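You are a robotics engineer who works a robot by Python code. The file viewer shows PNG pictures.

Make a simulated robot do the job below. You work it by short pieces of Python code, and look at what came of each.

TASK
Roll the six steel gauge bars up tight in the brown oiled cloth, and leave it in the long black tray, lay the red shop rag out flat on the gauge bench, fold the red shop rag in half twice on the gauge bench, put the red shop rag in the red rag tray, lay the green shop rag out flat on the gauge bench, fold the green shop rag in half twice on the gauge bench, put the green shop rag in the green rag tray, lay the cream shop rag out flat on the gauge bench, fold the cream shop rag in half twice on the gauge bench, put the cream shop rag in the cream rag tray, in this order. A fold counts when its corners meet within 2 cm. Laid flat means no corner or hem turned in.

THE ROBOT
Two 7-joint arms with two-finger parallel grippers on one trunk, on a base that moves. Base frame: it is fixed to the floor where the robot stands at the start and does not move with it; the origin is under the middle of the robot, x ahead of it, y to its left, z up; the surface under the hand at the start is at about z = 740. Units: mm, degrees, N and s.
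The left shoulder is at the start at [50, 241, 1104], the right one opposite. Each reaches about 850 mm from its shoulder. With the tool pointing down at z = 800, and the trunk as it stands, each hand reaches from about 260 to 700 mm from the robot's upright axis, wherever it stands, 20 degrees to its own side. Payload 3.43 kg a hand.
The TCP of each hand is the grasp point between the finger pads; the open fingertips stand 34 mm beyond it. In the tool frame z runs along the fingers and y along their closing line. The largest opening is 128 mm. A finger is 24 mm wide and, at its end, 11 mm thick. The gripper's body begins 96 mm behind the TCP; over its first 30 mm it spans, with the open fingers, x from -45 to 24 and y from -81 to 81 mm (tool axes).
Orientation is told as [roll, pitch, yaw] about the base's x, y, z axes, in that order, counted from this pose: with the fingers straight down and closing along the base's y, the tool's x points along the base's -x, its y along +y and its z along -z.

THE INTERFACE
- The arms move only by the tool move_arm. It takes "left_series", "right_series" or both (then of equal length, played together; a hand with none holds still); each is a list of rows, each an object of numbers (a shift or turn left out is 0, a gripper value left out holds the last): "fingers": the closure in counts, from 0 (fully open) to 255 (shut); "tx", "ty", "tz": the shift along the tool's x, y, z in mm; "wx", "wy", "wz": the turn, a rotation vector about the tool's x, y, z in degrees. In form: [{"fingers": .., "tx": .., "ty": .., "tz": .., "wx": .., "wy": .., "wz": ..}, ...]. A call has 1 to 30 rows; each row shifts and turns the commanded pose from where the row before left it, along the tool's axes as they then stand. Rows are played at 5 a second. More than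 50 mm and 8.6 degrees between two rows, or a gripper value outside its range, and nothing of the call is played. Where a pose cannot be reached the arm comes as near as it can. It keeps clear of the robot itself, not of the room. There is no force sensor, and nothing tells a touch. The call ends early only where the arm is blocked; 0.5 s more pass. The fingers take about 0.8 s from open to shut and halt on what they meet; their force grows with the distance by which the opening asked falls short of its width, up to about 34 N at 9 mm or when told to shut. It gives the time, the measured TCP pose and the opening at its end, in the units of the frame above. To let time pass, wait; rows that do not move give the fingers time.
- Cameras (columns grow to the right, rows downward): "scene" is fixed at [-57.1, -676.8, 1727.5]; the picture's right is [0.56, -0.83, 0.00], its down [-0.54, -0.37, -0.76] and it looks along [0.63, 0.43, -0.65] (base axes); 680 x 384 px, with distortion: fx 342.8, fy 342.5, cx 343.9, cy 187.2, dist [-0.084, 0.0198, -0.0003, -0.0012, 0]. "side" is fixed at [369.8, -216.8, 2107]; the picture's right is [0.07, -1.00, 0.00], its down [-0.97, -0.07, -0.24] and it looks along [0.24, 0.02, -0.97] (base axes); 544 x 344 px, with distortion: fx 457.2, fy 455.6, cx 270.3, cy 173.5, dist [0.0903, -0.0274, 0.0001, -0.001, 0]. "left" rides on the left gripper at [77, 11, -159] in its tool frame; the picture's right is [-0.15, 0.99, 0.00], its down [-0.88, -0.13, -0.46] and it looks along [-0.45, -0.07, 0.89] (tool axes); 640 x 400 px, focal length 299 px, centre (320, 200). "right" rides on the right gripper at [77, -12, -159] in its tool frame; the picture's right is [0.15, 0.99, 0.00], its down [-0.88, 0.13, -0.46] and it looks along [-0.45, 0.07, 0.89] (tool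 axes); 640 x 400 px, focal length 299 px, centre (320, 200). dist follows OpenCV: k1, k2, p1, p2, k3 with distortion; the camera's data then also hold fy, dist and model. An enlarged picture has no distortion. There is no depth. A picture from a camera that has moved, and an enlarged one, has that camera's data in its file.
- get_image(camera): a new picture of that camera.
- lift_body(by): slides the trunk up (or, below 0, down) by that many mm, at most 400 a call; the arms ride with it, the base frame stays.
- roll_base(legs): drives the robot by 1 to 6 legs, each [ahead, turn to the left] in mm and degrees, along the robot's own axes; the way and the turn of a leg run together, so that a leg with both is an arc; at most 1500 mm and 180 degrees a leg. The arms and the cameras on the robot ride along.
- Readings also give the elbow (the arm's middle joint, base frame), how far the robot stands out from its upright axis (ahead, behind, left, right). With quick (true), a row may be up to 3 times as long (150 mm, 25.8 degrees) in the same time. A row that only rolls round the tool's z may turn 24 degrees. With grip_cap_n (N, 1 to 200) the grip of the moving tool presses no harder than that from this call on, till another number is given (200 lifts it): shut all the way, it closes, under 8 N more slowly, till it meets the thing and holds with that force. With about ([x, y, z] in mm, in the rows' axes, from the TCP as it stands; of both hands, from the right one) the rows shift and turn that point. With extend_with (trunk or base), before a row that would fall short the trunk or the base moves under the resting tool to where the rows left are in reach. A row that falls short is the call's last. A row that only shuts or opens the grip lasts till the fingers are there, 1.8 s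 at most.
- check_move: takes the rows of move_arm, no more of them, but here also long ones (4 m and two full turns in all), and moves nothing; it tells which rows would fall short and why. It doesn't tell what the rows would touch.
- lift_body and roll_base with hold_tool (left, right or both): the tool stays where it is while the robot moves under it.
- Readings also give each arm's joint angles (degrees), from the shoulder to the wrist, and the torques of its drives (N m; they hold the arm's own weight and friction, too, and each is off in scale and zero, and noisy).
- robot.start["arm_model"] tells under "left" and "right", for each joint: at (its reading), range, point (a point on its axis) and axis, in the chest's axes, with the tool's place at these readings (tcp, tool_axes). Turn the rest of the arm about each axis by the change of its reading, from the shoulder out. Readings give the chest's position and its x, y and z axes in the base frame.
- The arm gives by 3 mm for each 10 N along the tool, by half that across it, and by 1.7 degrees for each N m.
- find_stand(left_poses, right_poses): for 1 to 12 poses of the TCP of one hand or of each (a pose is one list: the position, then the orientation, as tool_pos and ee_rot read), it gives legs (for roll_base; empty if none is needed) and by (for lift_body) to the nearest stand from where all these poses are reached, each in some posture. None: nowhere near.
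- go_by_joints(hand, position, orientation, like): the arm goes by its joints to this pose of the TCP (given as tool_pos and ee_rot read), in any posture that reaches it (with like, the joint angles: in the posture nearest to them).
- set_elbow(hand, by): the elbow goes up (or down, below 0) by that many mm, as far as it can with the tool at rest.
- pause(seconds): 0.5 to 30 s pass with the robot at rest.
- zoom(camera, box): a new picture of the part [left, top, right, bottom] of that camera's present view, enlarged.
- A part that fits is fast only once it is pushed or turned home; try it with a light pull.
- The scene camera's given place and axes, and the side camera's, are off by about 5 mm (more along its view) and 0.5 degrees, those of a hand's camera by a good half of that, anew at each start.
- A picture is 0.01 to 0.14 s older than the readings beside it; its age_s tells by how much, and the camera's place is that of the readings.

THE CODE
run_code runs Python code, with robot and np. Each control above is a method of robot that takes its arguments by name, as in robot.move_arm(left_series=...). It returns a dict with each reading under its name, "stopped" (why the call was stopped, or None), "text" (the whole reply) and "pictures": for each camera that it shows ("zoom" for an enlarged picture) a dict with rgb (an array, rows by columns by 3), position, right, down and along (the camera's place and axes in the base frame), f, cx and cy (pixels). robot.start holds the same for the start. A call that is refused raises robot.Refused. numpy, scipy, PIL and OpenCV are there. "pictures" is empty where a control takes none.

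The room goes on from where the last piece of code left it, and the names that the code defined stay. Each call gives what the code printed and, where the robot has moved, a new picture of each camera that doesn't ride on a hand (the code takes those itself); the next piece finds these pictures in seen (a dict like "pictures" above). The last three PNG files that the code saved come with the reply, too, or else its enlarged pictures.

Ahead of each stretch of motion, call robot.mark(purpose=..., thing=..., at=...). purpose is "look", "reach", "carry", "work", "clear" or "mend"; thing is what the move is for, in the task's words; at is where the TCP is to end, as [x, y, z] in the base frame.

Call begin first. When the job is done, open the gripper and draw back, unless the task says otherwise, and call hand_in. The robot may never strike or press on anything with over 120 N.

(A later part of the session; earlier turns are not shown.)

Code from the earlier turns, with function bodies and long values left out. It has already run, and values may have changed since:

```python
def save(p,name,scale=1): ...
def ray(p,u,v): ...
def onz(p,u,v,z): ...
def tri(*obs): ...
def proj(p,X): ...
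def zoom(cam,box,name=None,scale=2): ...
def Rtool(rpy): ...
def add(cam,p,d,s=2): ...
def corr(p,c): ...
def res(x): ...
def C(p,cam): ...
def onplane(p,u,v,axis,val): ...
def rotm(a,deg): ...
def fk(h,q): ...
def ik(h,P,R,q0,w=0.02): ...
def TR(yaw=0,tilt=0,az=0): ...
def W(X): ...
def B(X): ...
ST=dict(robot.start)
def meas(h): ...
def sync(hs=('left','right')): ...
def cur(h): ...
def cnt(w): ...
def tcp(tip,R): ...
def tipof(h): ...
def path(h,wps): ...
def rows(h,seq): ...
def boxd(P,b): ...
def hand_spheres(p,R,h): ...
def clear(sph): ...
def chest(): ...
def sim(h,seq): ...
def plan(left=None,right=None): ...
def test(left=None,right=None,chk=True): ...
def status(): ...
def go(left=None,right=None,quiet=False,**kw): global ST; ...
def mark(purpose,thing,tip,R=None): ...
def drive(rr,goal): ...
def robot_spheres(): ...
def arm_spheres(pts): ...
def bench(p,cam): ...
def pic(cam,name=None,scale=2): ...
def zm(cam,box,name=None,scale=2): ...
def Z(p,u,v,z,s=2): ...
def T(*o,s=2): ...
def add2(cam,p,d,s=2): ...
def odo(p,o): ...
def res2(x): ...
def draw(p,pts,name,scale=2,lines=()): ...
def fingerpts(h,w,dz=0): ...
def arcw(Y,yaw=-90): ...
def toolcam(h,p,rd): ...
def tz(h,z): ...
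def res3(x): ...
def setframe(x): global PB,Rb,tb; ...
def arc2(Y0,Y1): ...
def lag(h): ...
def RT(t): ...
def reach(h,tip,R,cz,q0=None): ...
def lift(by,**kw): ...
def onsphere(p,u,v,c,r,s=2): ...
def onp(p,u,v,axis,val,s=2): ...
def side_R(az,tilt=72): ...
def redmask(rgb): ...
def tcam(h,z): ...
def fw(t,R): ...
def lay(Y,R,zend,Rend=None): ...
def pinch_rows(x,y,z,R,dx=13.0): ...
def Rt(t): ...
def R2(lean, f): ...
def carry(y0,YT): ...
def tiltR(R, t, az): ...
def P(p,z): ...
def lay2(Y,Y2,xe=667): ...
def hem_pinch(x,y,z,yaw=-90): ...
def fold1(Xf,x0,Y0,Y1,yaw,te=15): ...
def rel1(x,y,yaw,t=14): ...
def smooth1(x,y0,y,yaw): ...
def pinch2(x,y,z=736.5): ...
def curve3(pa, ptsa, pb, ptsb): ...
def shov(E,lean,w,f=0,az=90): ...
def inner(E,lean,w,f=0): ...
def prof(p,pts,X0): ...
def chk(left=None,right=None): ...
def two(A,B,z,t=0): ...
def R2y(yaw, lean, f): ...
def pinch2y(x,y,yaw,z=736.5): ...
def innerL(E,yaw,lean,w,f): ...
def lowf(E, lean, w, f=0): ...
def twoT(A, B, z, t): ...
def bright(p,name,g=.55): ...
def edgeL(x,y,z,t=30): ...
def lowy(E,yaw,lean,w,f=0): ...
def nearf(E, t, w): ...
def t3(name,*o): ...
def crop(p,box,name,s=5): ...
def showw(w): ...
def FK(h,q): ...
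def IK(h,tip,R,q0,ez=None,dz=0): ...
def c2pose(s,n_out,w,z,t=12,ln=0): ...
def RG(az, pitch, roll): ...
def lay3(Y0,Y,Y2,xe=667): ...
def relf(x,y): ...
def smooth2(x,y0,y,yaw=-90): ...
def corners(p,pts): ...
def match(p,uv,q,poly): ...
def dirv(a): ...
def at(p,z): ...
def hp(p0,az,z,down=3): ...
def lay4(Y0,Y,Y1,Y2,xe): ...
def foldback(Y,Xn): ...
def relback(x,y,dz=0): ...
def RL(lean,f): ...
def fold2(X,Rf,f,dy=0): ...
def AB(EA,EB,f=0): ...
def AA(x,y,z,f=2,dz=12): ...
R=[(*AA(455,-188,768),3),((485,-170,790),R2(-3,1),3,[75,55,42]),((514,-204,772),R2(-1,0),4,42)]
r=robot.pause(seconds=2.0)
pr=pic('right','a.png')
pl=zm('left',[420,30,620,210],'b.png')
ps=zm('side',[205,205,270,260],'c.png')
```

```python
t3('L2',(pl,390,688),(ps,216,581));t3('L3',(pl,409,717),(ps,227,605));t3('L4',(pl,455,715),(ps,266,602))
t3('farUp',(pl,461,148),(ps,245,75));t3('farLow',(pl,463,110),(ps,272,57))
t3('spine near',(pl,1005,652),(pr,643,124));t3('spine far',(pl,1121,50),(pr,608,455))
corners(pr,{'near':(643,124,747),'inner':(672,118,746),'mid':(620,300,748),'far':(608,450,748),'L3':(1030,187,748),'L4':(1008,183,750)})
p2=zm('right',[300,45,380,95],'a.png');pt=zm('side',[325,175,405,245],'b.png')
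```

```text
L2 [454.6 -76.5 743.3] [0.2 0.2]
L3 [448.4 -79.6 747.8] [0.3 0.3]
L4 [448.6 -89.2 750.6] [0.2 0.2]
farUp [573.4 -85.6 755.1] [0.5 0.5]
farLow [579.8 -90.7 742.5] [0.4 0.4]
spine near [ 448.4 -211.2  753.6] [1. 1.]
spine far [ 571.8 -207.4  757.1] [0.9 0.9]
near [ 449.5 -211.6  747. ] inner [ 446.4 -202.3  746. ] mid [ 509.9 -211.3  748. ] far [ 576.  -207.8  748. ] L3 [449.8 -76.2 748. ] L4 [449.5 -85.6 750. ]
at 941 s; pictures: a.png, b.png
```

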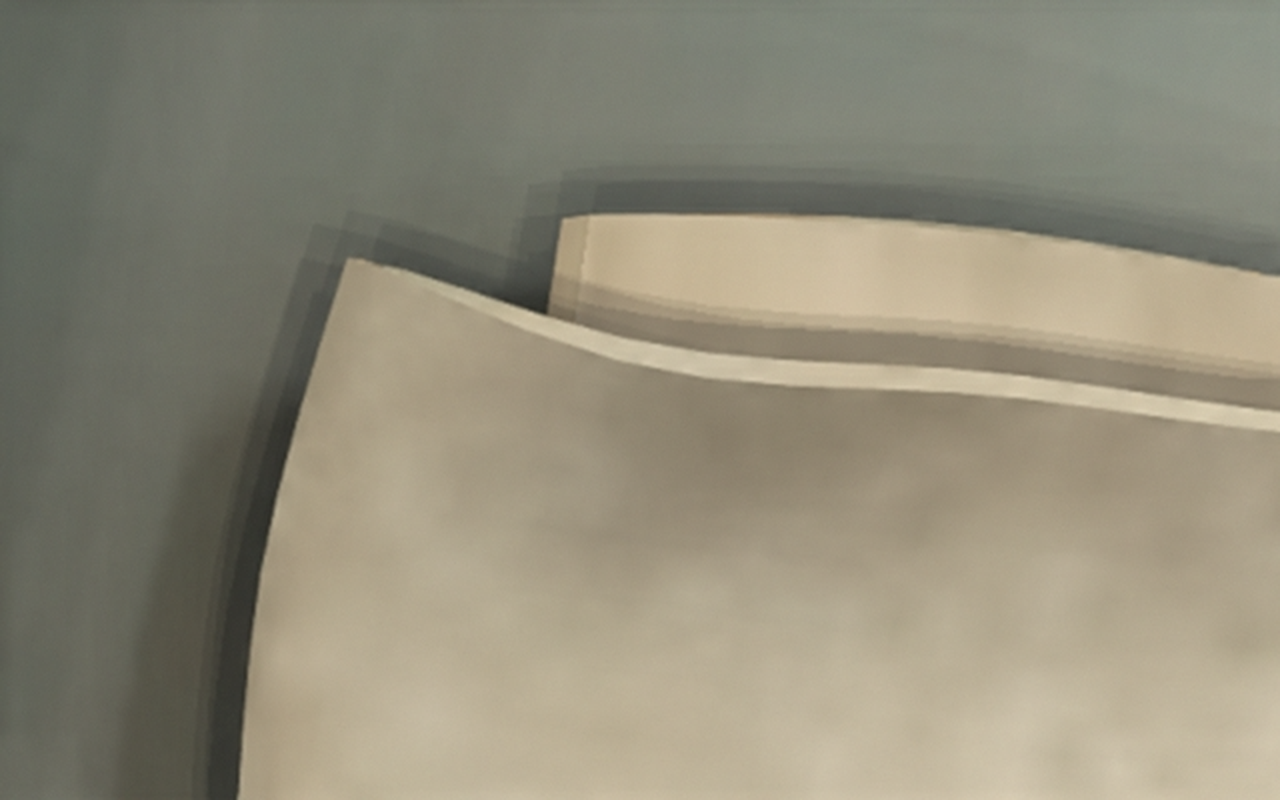

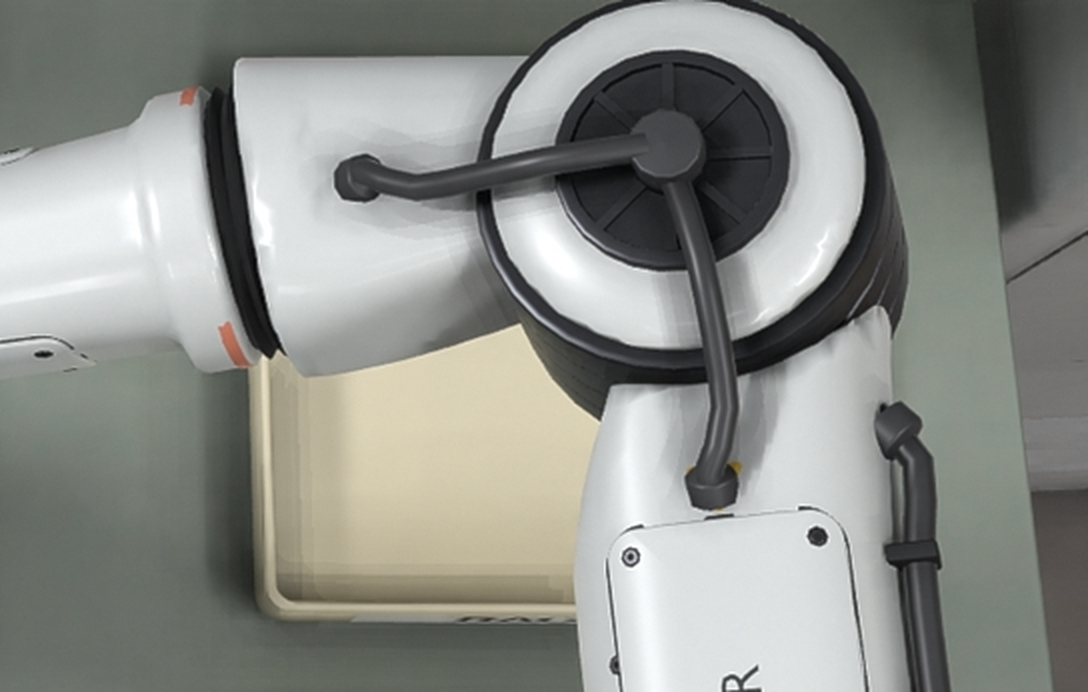

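```python
R=[((512,-200.5,752),R2(-2.5,0),2),((512,-200.5,737.5),R2(-2.5,0),2),(None,None,1,38),((512,-180.5,737),R2(-4,0),9,[34,29.5,25,20.5,16,11,6,0,0]),(None,None,2)]
test(None,R)
mark('reach','cream shop rag',(512,-180.5,737),R2(-4,0))
go(None,R)
pr=zm('right',[200,60,440,260],'a.png');pl=zm('left',[420,30,620,210],'b.png');ps=zm('side',[205,205,270,260],'c.png')
```

```text
sim right ik err 0.0 clearance (52, 'shelf', 19, 0) q end [  78.    3. -110.   94. -105.   67.  -85.] j4 94.0 98.0 |j6| 70.0 |j7| 85.0
  right 16 rows, max step 11.0 mm 0.8 deg
  hand-hand gap (105, 0)
   every row is in reach
t 944.1
left tip [520.4  40.  852.5] err [ 0.3 -0.3  2.5] 0.7deg w 34.0 elbow [ 342.  287. 1171.] q [  85.   71.  -99.  130.   77.  -80. -119.]
right tip [ 513.8 -185.2  742. ] err [ 1.8 -4.2  5. ] 1.1deg w 5.0 elbow [ 521. -482. 1112.] q [  78.    3. -110.   94. -104.   68.  -84.]
at 944 s; pictures: scene, side, a.png, b.png, c.png
```

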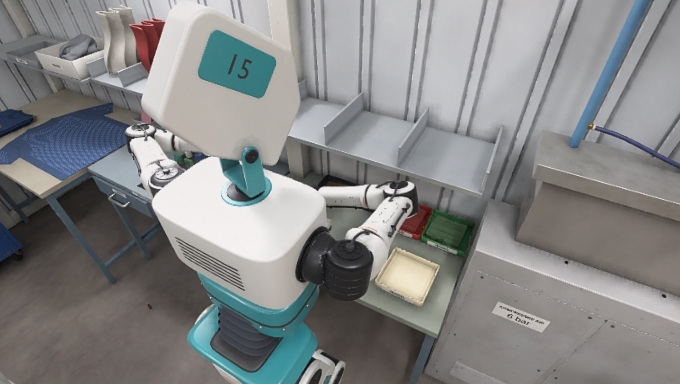

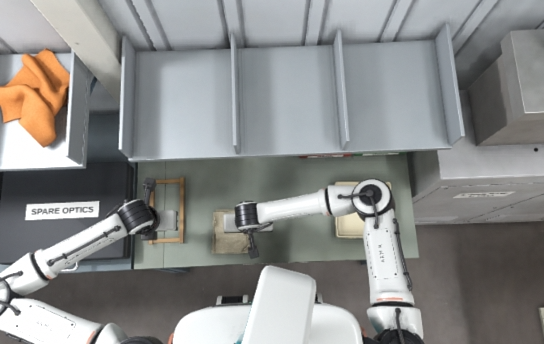

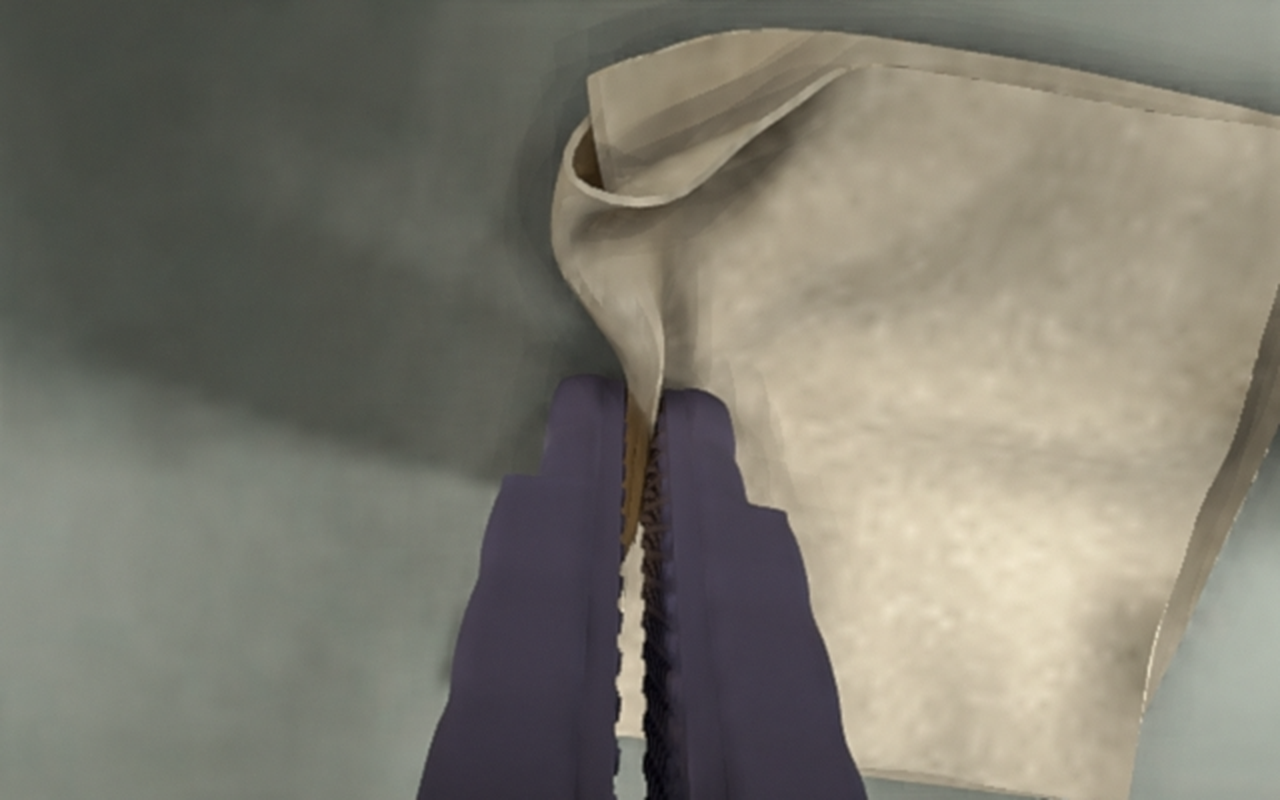

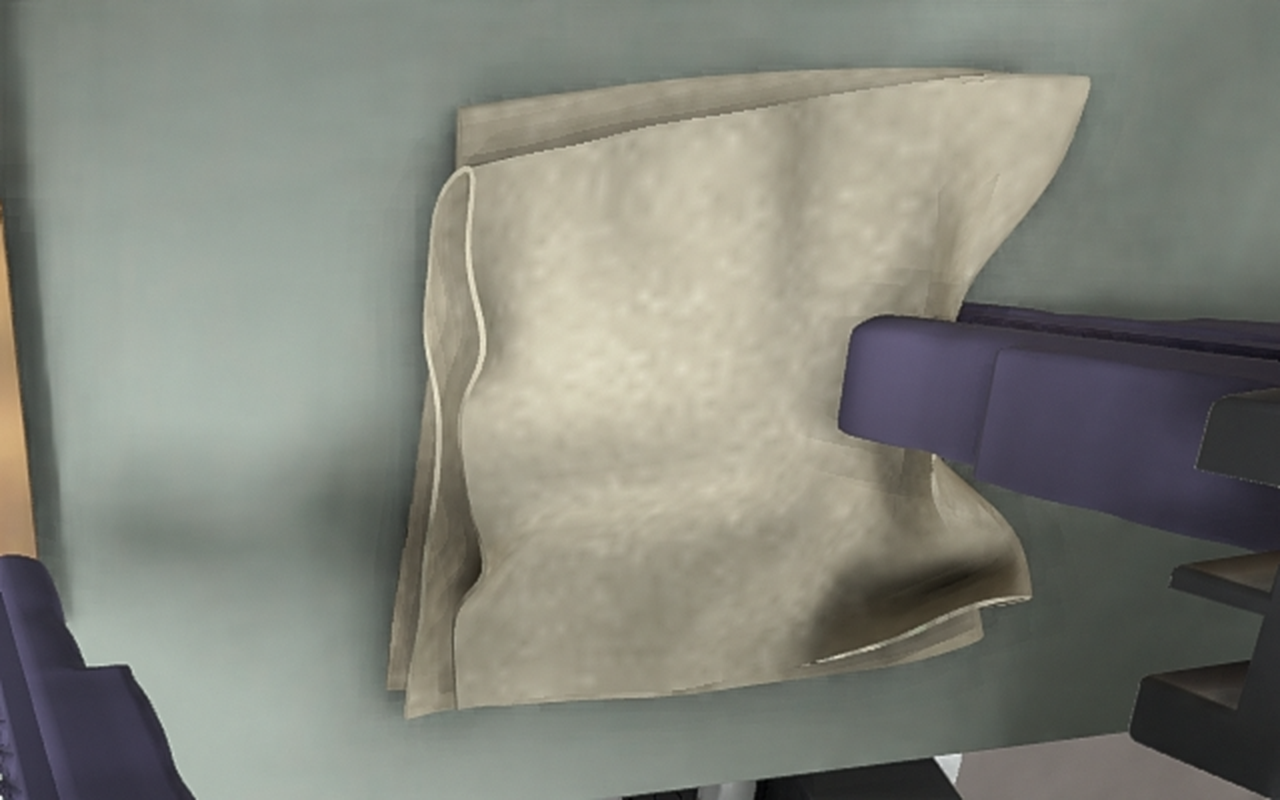

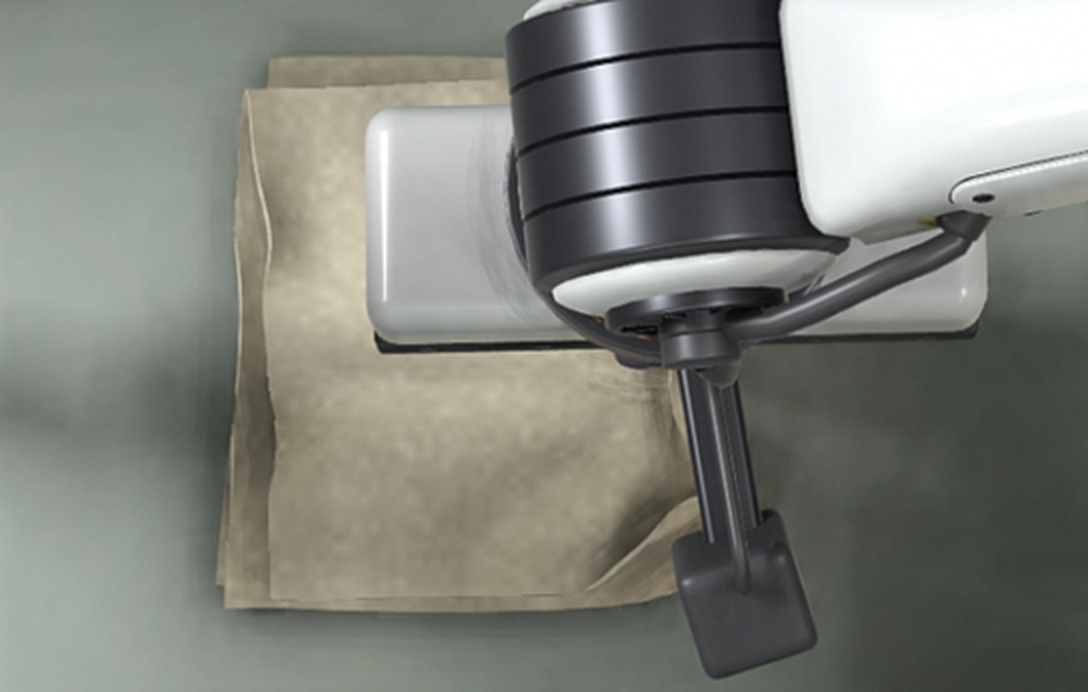

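```python
R=[((512,-181,746),R2(-3,0),2),((512,-178,782),R2(0,0),4)]
mark('carry','cream shop rag',(512,-178,782),R2(0,0))
go(None,R)
pr=zm('right',[200,40,440,260],'a.png');pl=zm('left',[420,30,620,210],'b.png');ps=zm('side',[205,205,270,260],'c.png')
```

```text
t 945.7
left tip [521.2  41.4 852.2] err [1.  1.1 2.2] 0.6deg w 34.0 elbow [ 342.  287. 1171.] q [  85.   71.  -99.  130.   77.  -80. -119.]
right tip [ 514.1 -178.6  782.6] err [ 2.4 -0.5  0.6] 0.6deg w 2.7 elbow [ 525. -467. 1140.] q [  82.    0. -107.   94.  -98.   74.  -84.]
at 946 s; pictures: scene, side, a.png, b.png, c.png
```

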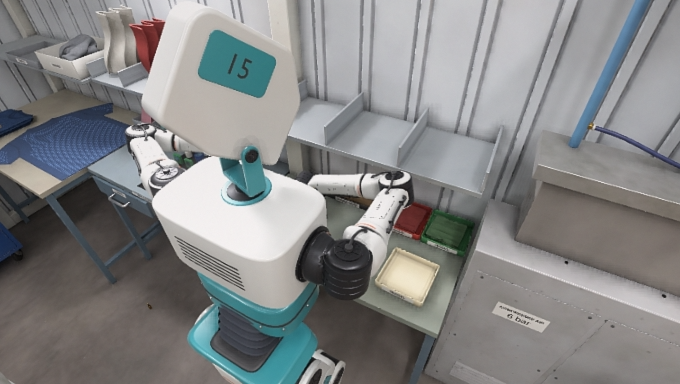

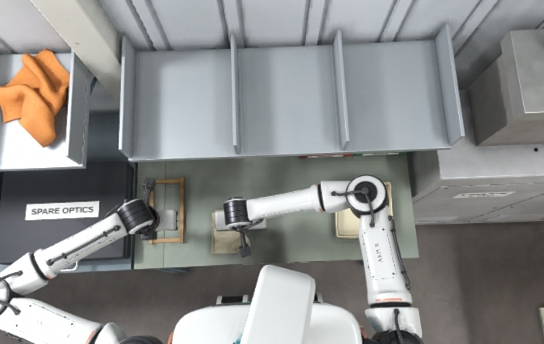

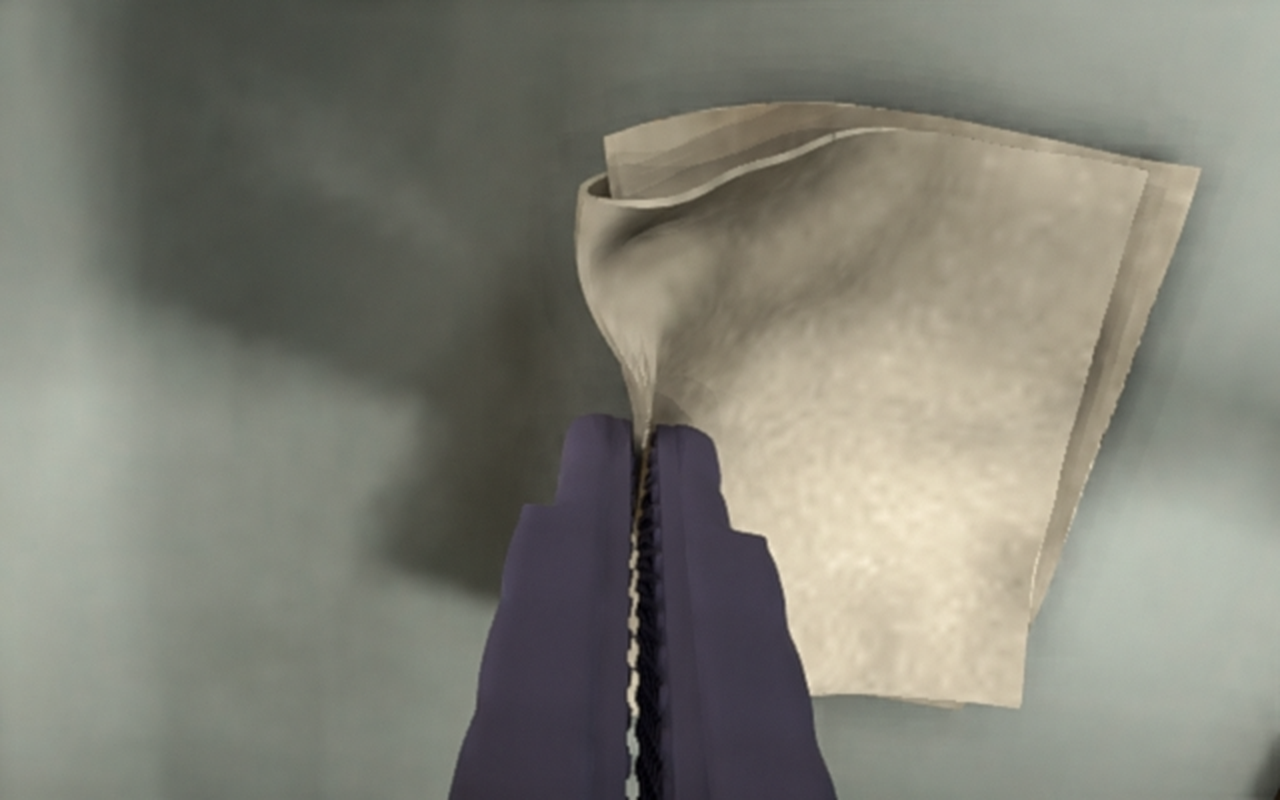

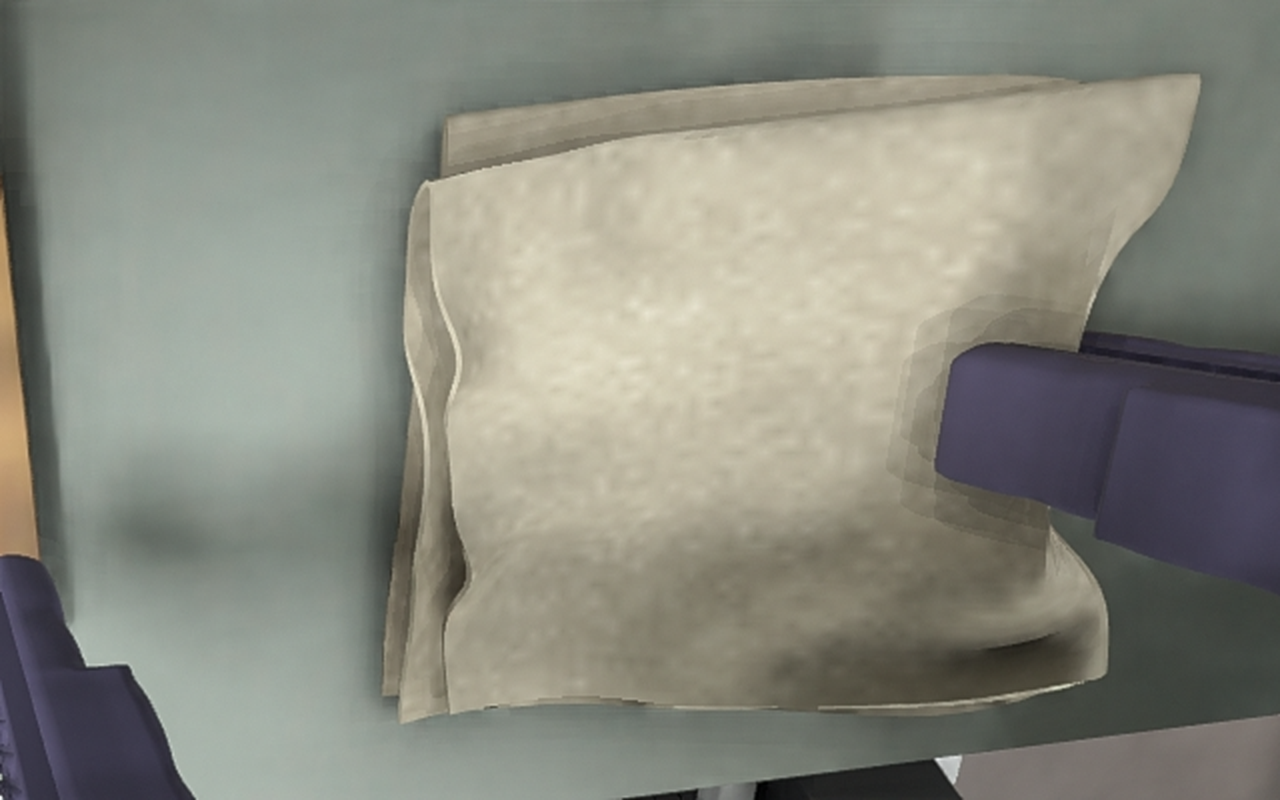

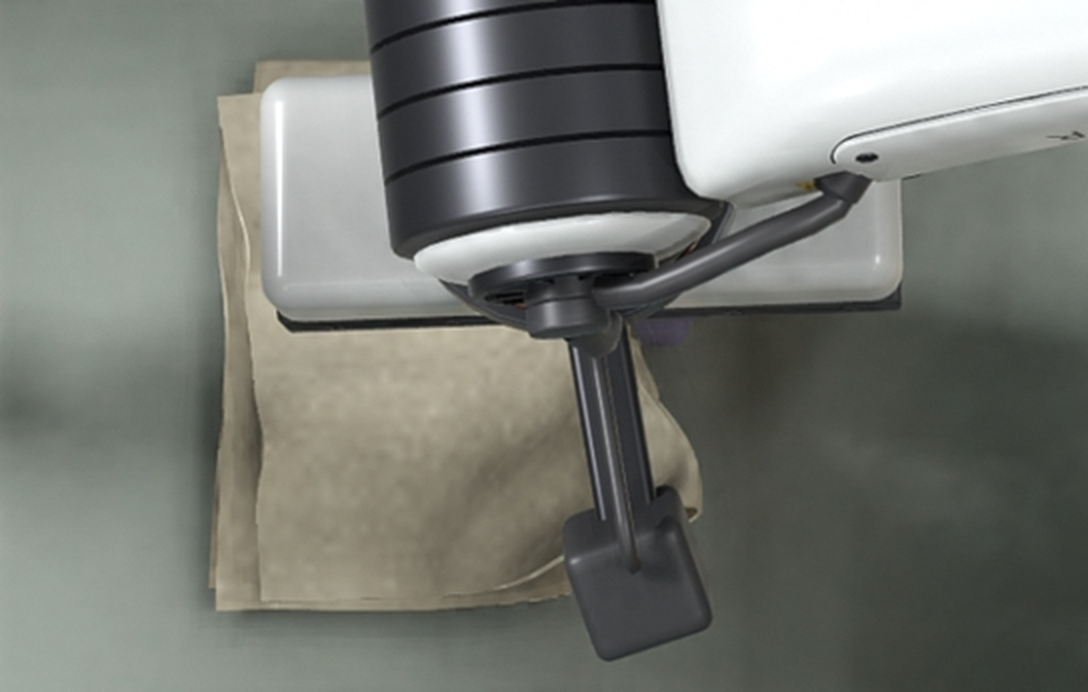

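```python
R=[((512,-172,835),R2(2,3),5)]
test(None,R)
mark('carry','cream shop rag',(512,-172,835),R2(2,3))
go(None,R)
pr=zm('right',[200,40,440,260],'a.png');pl=zm('left',[420,30,640,230],'b.png');ps=zm('side',[205,205,270,260],'c.png')
```

```text
sim right ik err 0.0 clearance (54, 'd3', 19, 4) q end [  88.   -2. -103.   97.  -96.   80.  -80.] j4 95.0 97.0 |j6| 80.0 |j7| 83.0
  right 5 rows, max step 13.8 mm 0.7 deg
  hand-hand gap (47, 4)
   every row is in reach
t 947.1
left tip [521.1  41.4 852. ] err [0.9 1.1 2. ] 0.6deg w 34.0 elbow [ 342.  287. 1171.] q [  85.   71.  -99.  130.   77.  -80. -119.]
right tip [ 513.1 -171.6  836.1] err [1.1 0.5 1.1] 0.3deg w 2.7 elbow [ 526. -453. 1170.] q [  88.   -2. -103.   97.  -96.   80.  -80.]
at 947 s; pictures: scene, side, a.png, b.png, c.png
```

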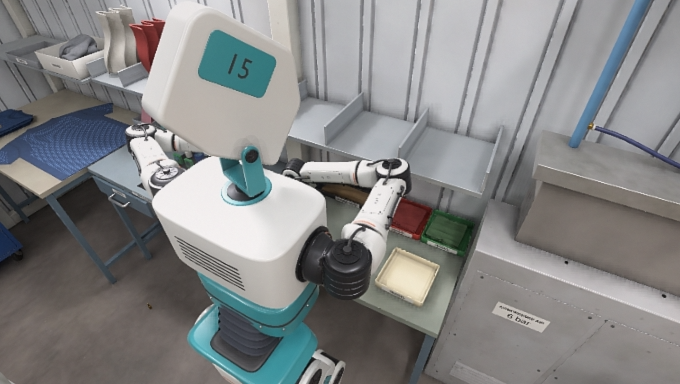

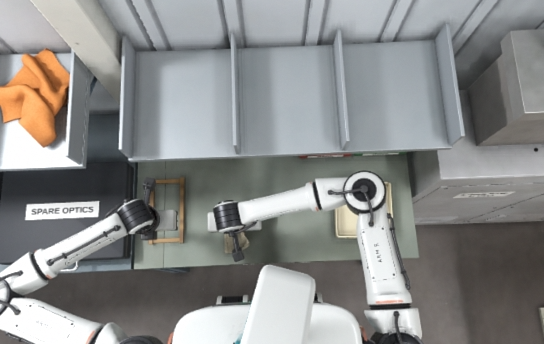

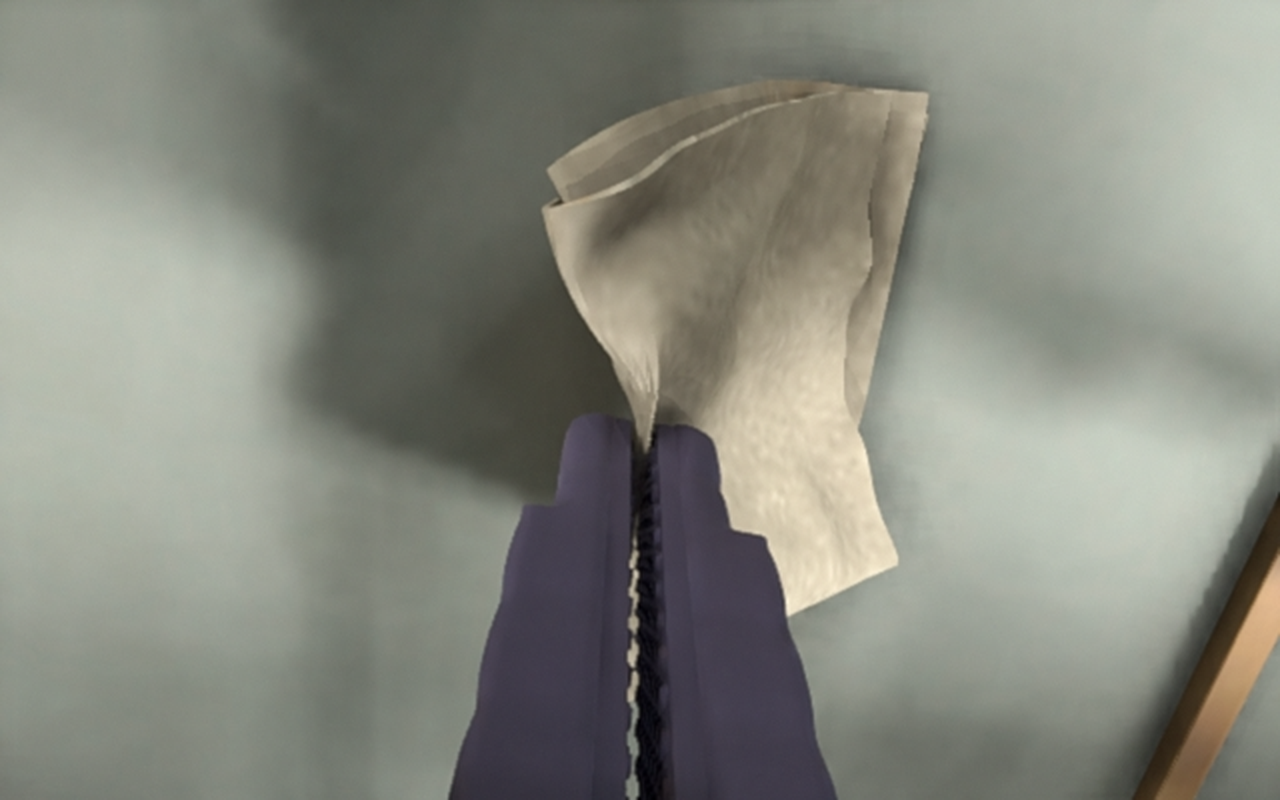

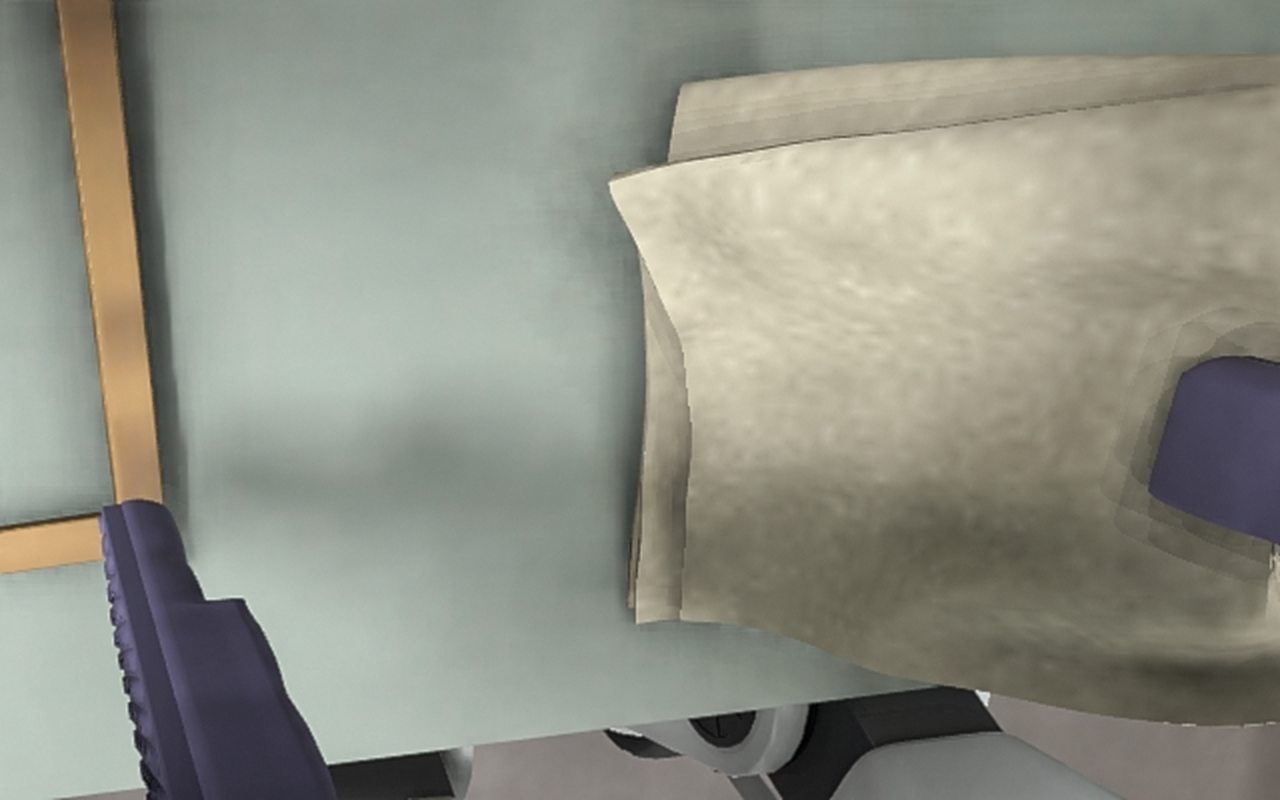

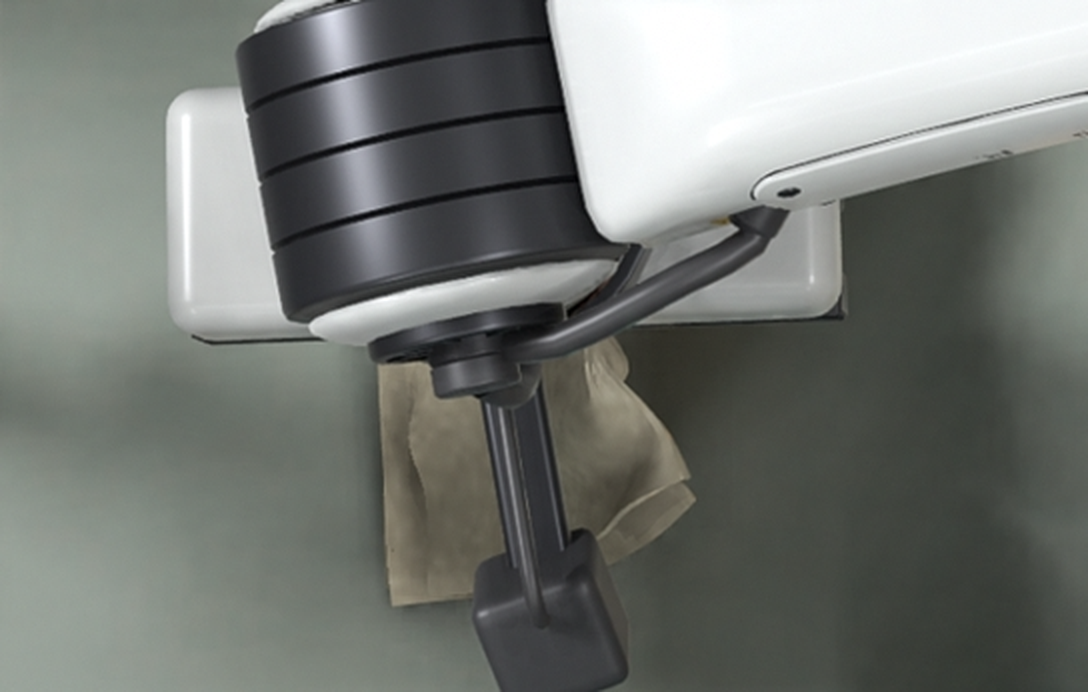

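```python
R=[((518,-200,885),R2(2,5),4),((545,-360,897),R2(3,6),7),((558,-468,893),R2(4,6),6)]
test(None,R)
```

```text
sim right ik err 0.0 clearance (55, 'd3', 19, 0) q end [  99.   54. -105.  125.  -97.   82. -108.] j4 99.0 125.0 |j6| 83.0 |j7| 108.0
  right 17 rows, max step 27.4 mm 0.5 deg
  hand-hand gap (49, 0)
   every row is in reach
at 947 s; pictures: scene, side
```

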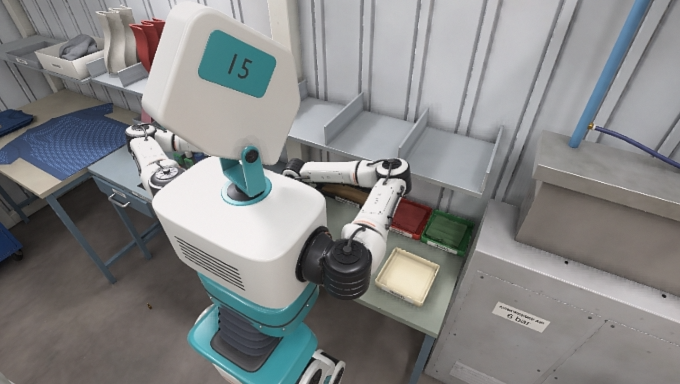

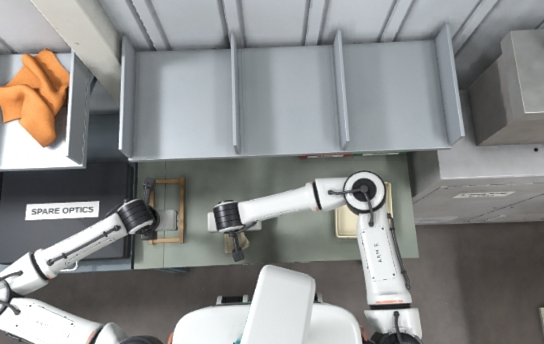

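```python
R=[((518,-200,885),R2(2,3),4),((543,-360,897),R2(3,2),7),((558,-468,893),R2(4,1),6),(None,None,1)]
test(None,R,chk=False)
mark('carry','cream shop rag',(558,-468,893),R2(4,1))
go(None,R)
pr=pic('right','a.png');pc=zm('scene',[360,190,470,310],'b.png');ps=zm('side',[315,170,405,245],'c.png')
```

```text
sim right ik err 0.0 clearance (43, 'd3', 8, 15) q end [  97.   52. -103.  120.  -92.   85. -113.] j4 98.0 120.0 |j6| 85.0 |j7| 113.0
  right 18 rows, max step 27.4 mm 0.2 deg
  hand-hand gap (49, 0)
t 951.0
left tip [521.2  41.4 852. ] err [1.  1.1 2. ] 0.6deg w 34.0 elbow [ 344.  286. 1174.] q [  88.   71. -101.  130.   78.  -80. -119.]
right tip [ 558.6 -470.3  894.4] err [ 0.5 -2.1  1.3] 0.4deg w 2.7 elbow [ 421. -716. 1208.] q [  98.   52. -103.  120.  -92.   85. -112.]
at 951 s; pictures: scene, side, a.png, b.png, c.png
```

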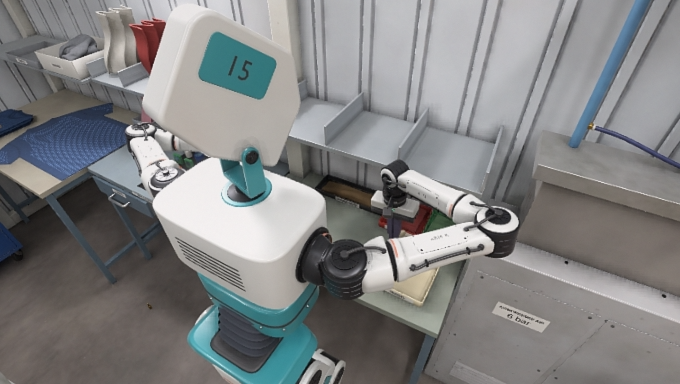

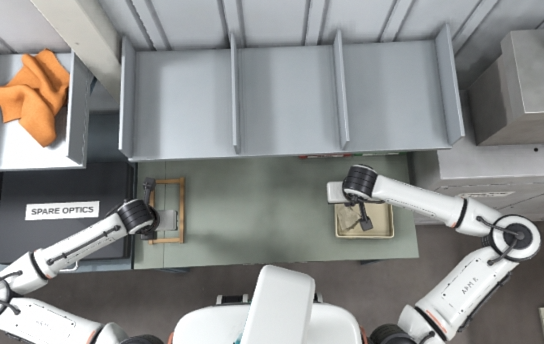

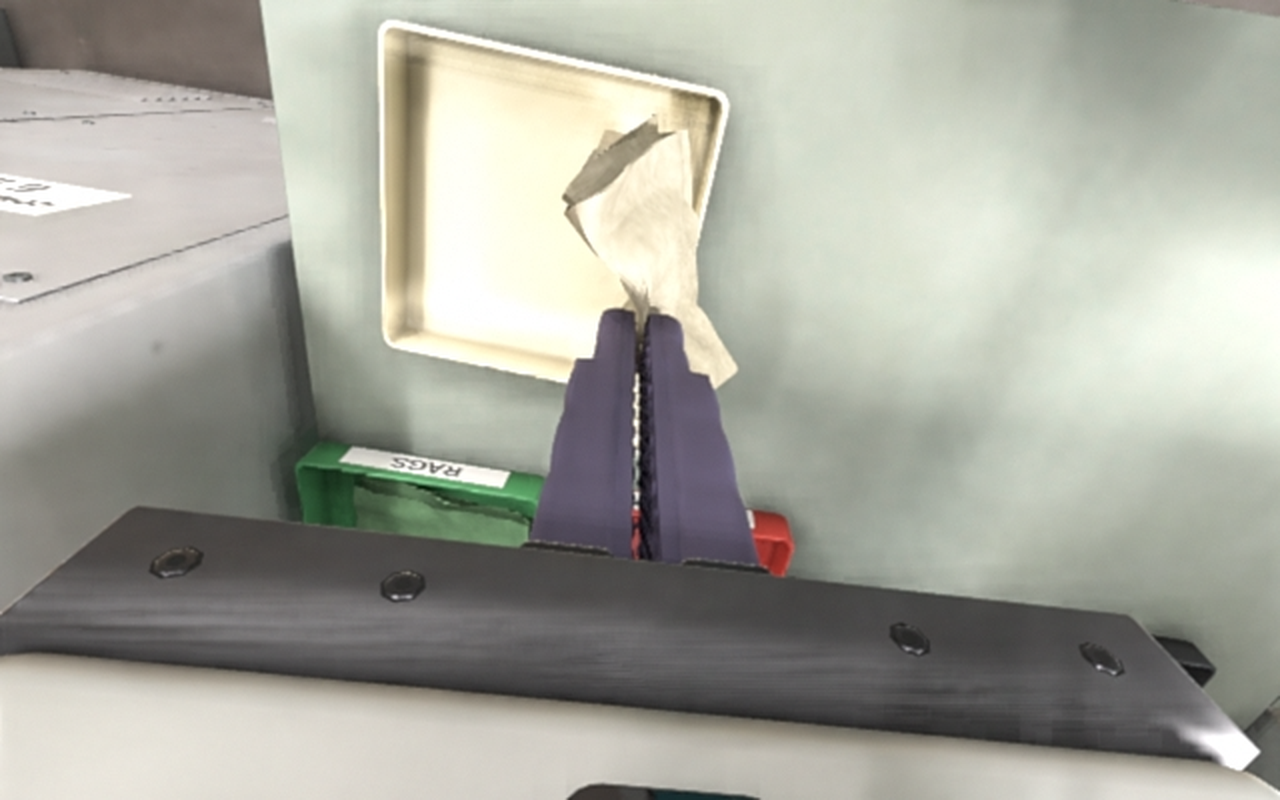

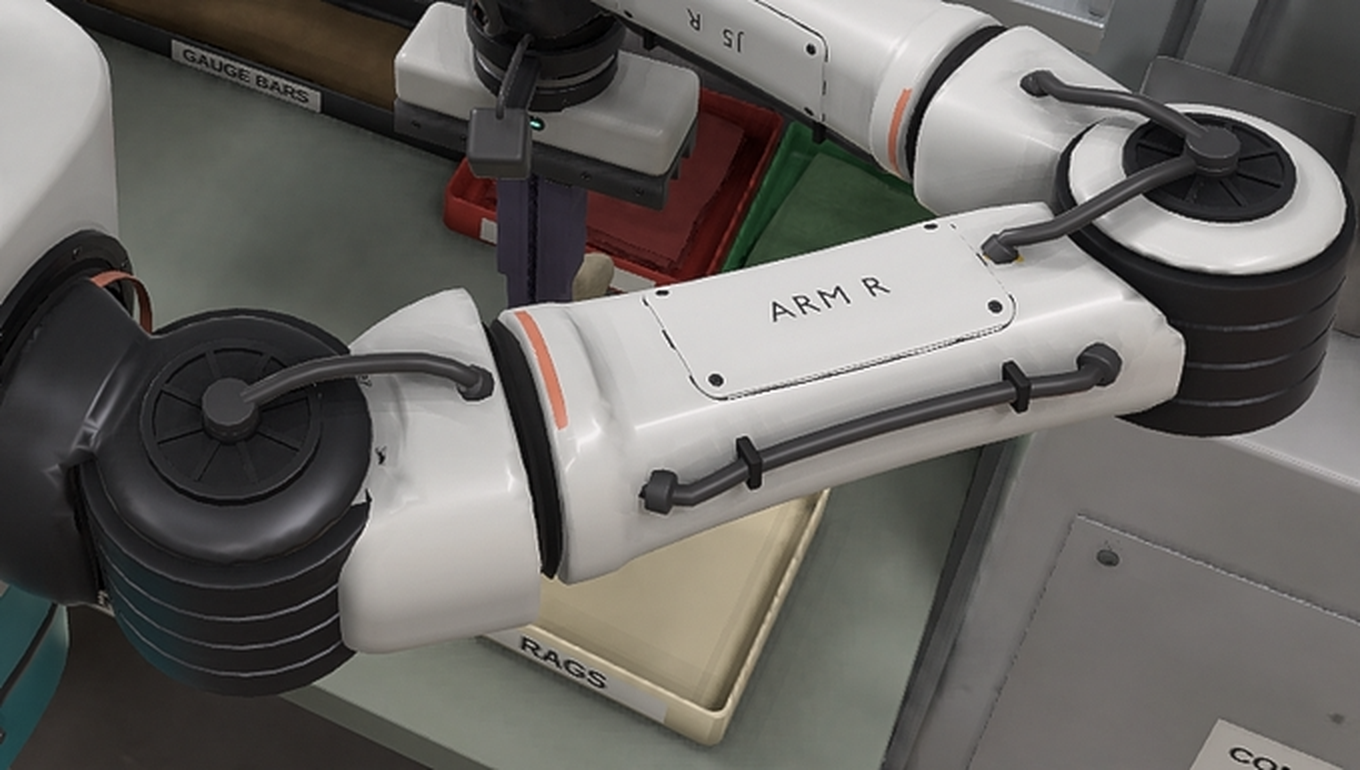

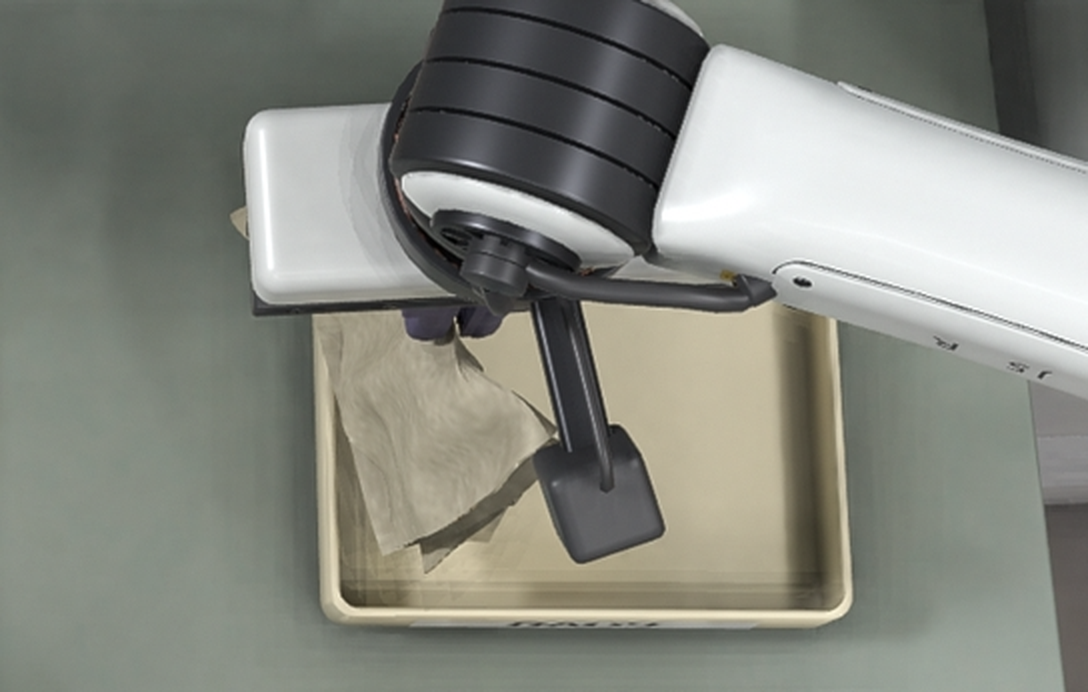

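```python
p2=zm('right',[260,40,400,210],'a.png')
t3('L4',(pr,688,129),(ps,383,555));t3('L3',(pr,657,116),(ps,427,572));t3('L1',(pr,607,130),(ps,488,542))
t3('far',(pr,738,370),(ps,230,217));t3('spine near',(pr,565,212),(ps,557,432))
t3('rim NL',(pr,724,96),(ps,333,608));t3('rim NR',(pr,384,24),(ps,846,606))
corners(pr,{'NL':(724,96,766),'NR':(384,24,766),'FR':(386,344,766),'F':(560,380,766),'L':(705,215,766),'floorNR':(407,62,744),'floorFR':(403,325,744)})
pl=pic('left','b.png')
```

```text
L4 [ 498.1 -463.4  784.7] [0.3 0.3]
L3 [ 495.  -479.6  766.1] [1.1 1.1]
L1 [ 508.5 -507.6  724.4] [0.6 0.6]
far [ 603.6 -418.9  806.9] [0.9 0.9]
spine near [ 512.8 -491.2  934.5] [0.8 0.8]
rim NL [ 483.2 -449.   768. ] [0.3 0.3]
rim NR [ 477.3 -613.1  764.1] [1.2 1.2]
NL [ 482.9 -449.   766. ] NR [ 476.3 -611.5  766. ] FR [ 641.4 -620.   766. ] F [ 646.2 -514.3  766. ] L [ 537.9 -447.3  766. ] floorNR [ 491.1 -610.6  744. ] floorFR [ 637.3 -619.   744. ]
at 951 s; pictures: a.png, b.png
```

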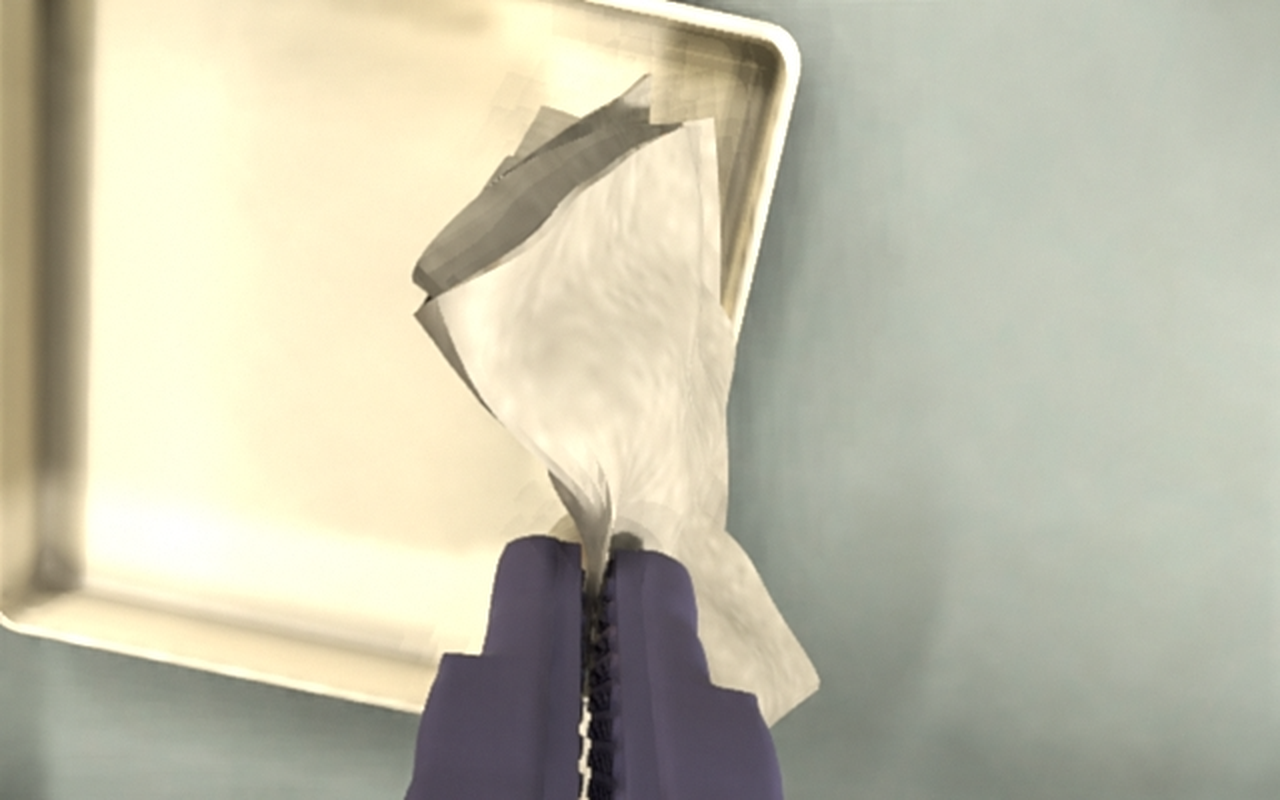

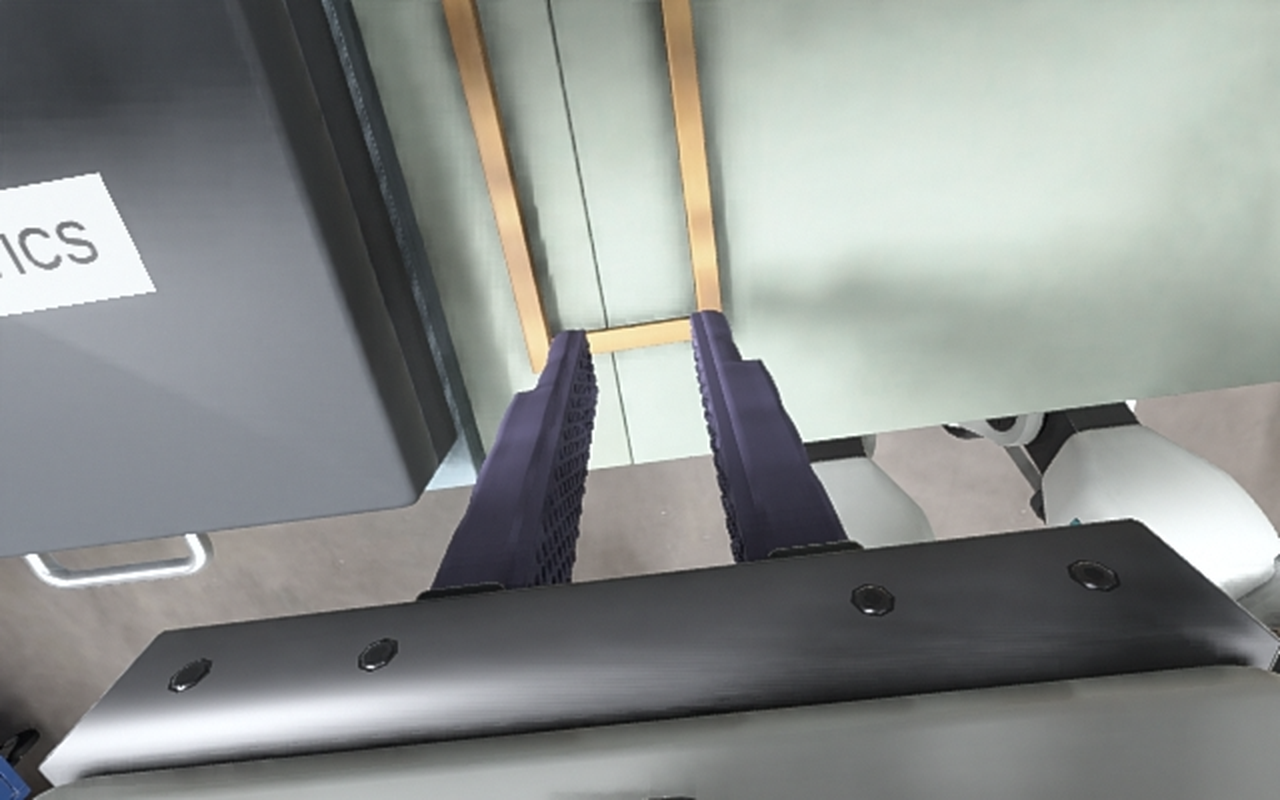

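```python
R=[((560,-450,868),R2y(-1,4,1),4),((560,-466,850),R2y(-2,4,1),3),((560,-508,823),R2y(-2.5,4,1),4),((559.5,-546,792),R2y(-2.5,4,1),5)]
test(None,R)
mark('carry','cream shop rag',R[-1][0],R[-1][1])
go(None,R)
pr=pic('right','a.png');p2=zm('right',[260,40,500,260],'b.png');ps=zm('side',[315,170,405,245],'c.png')
```

```text
sim right ik err 0.0 clearance (37, 'shelf', 8, 5) q end [  88.   61. -111.  115. -104.   73. -121.] j4 115.0 120.0 |j6| 84.0 |j7| 121.0
  right 16 rows, max step 13.6 mm 0.3 deg
  hand-hand gap (317, 3)
   every row is in reach
t 955.0
left tip [521.2  41.4 852. ] err [1.  1.1 2. ] 0.6deg w 34.0 elbow [ 344.  286. 1174.] q [  88.   71. -101.  130.   78.  -80. -119.]
right tip [ 559.2 -547.6  793.2] err [-0.2 -1.5  1.1] 0.3deg w 2.7 elbow [ 378. -747. 1166.] q [  87.   61. -110.  115. -104.   74. -121.]
at 955 s; pictures: scene, side, a.png, b.png, c.png
```

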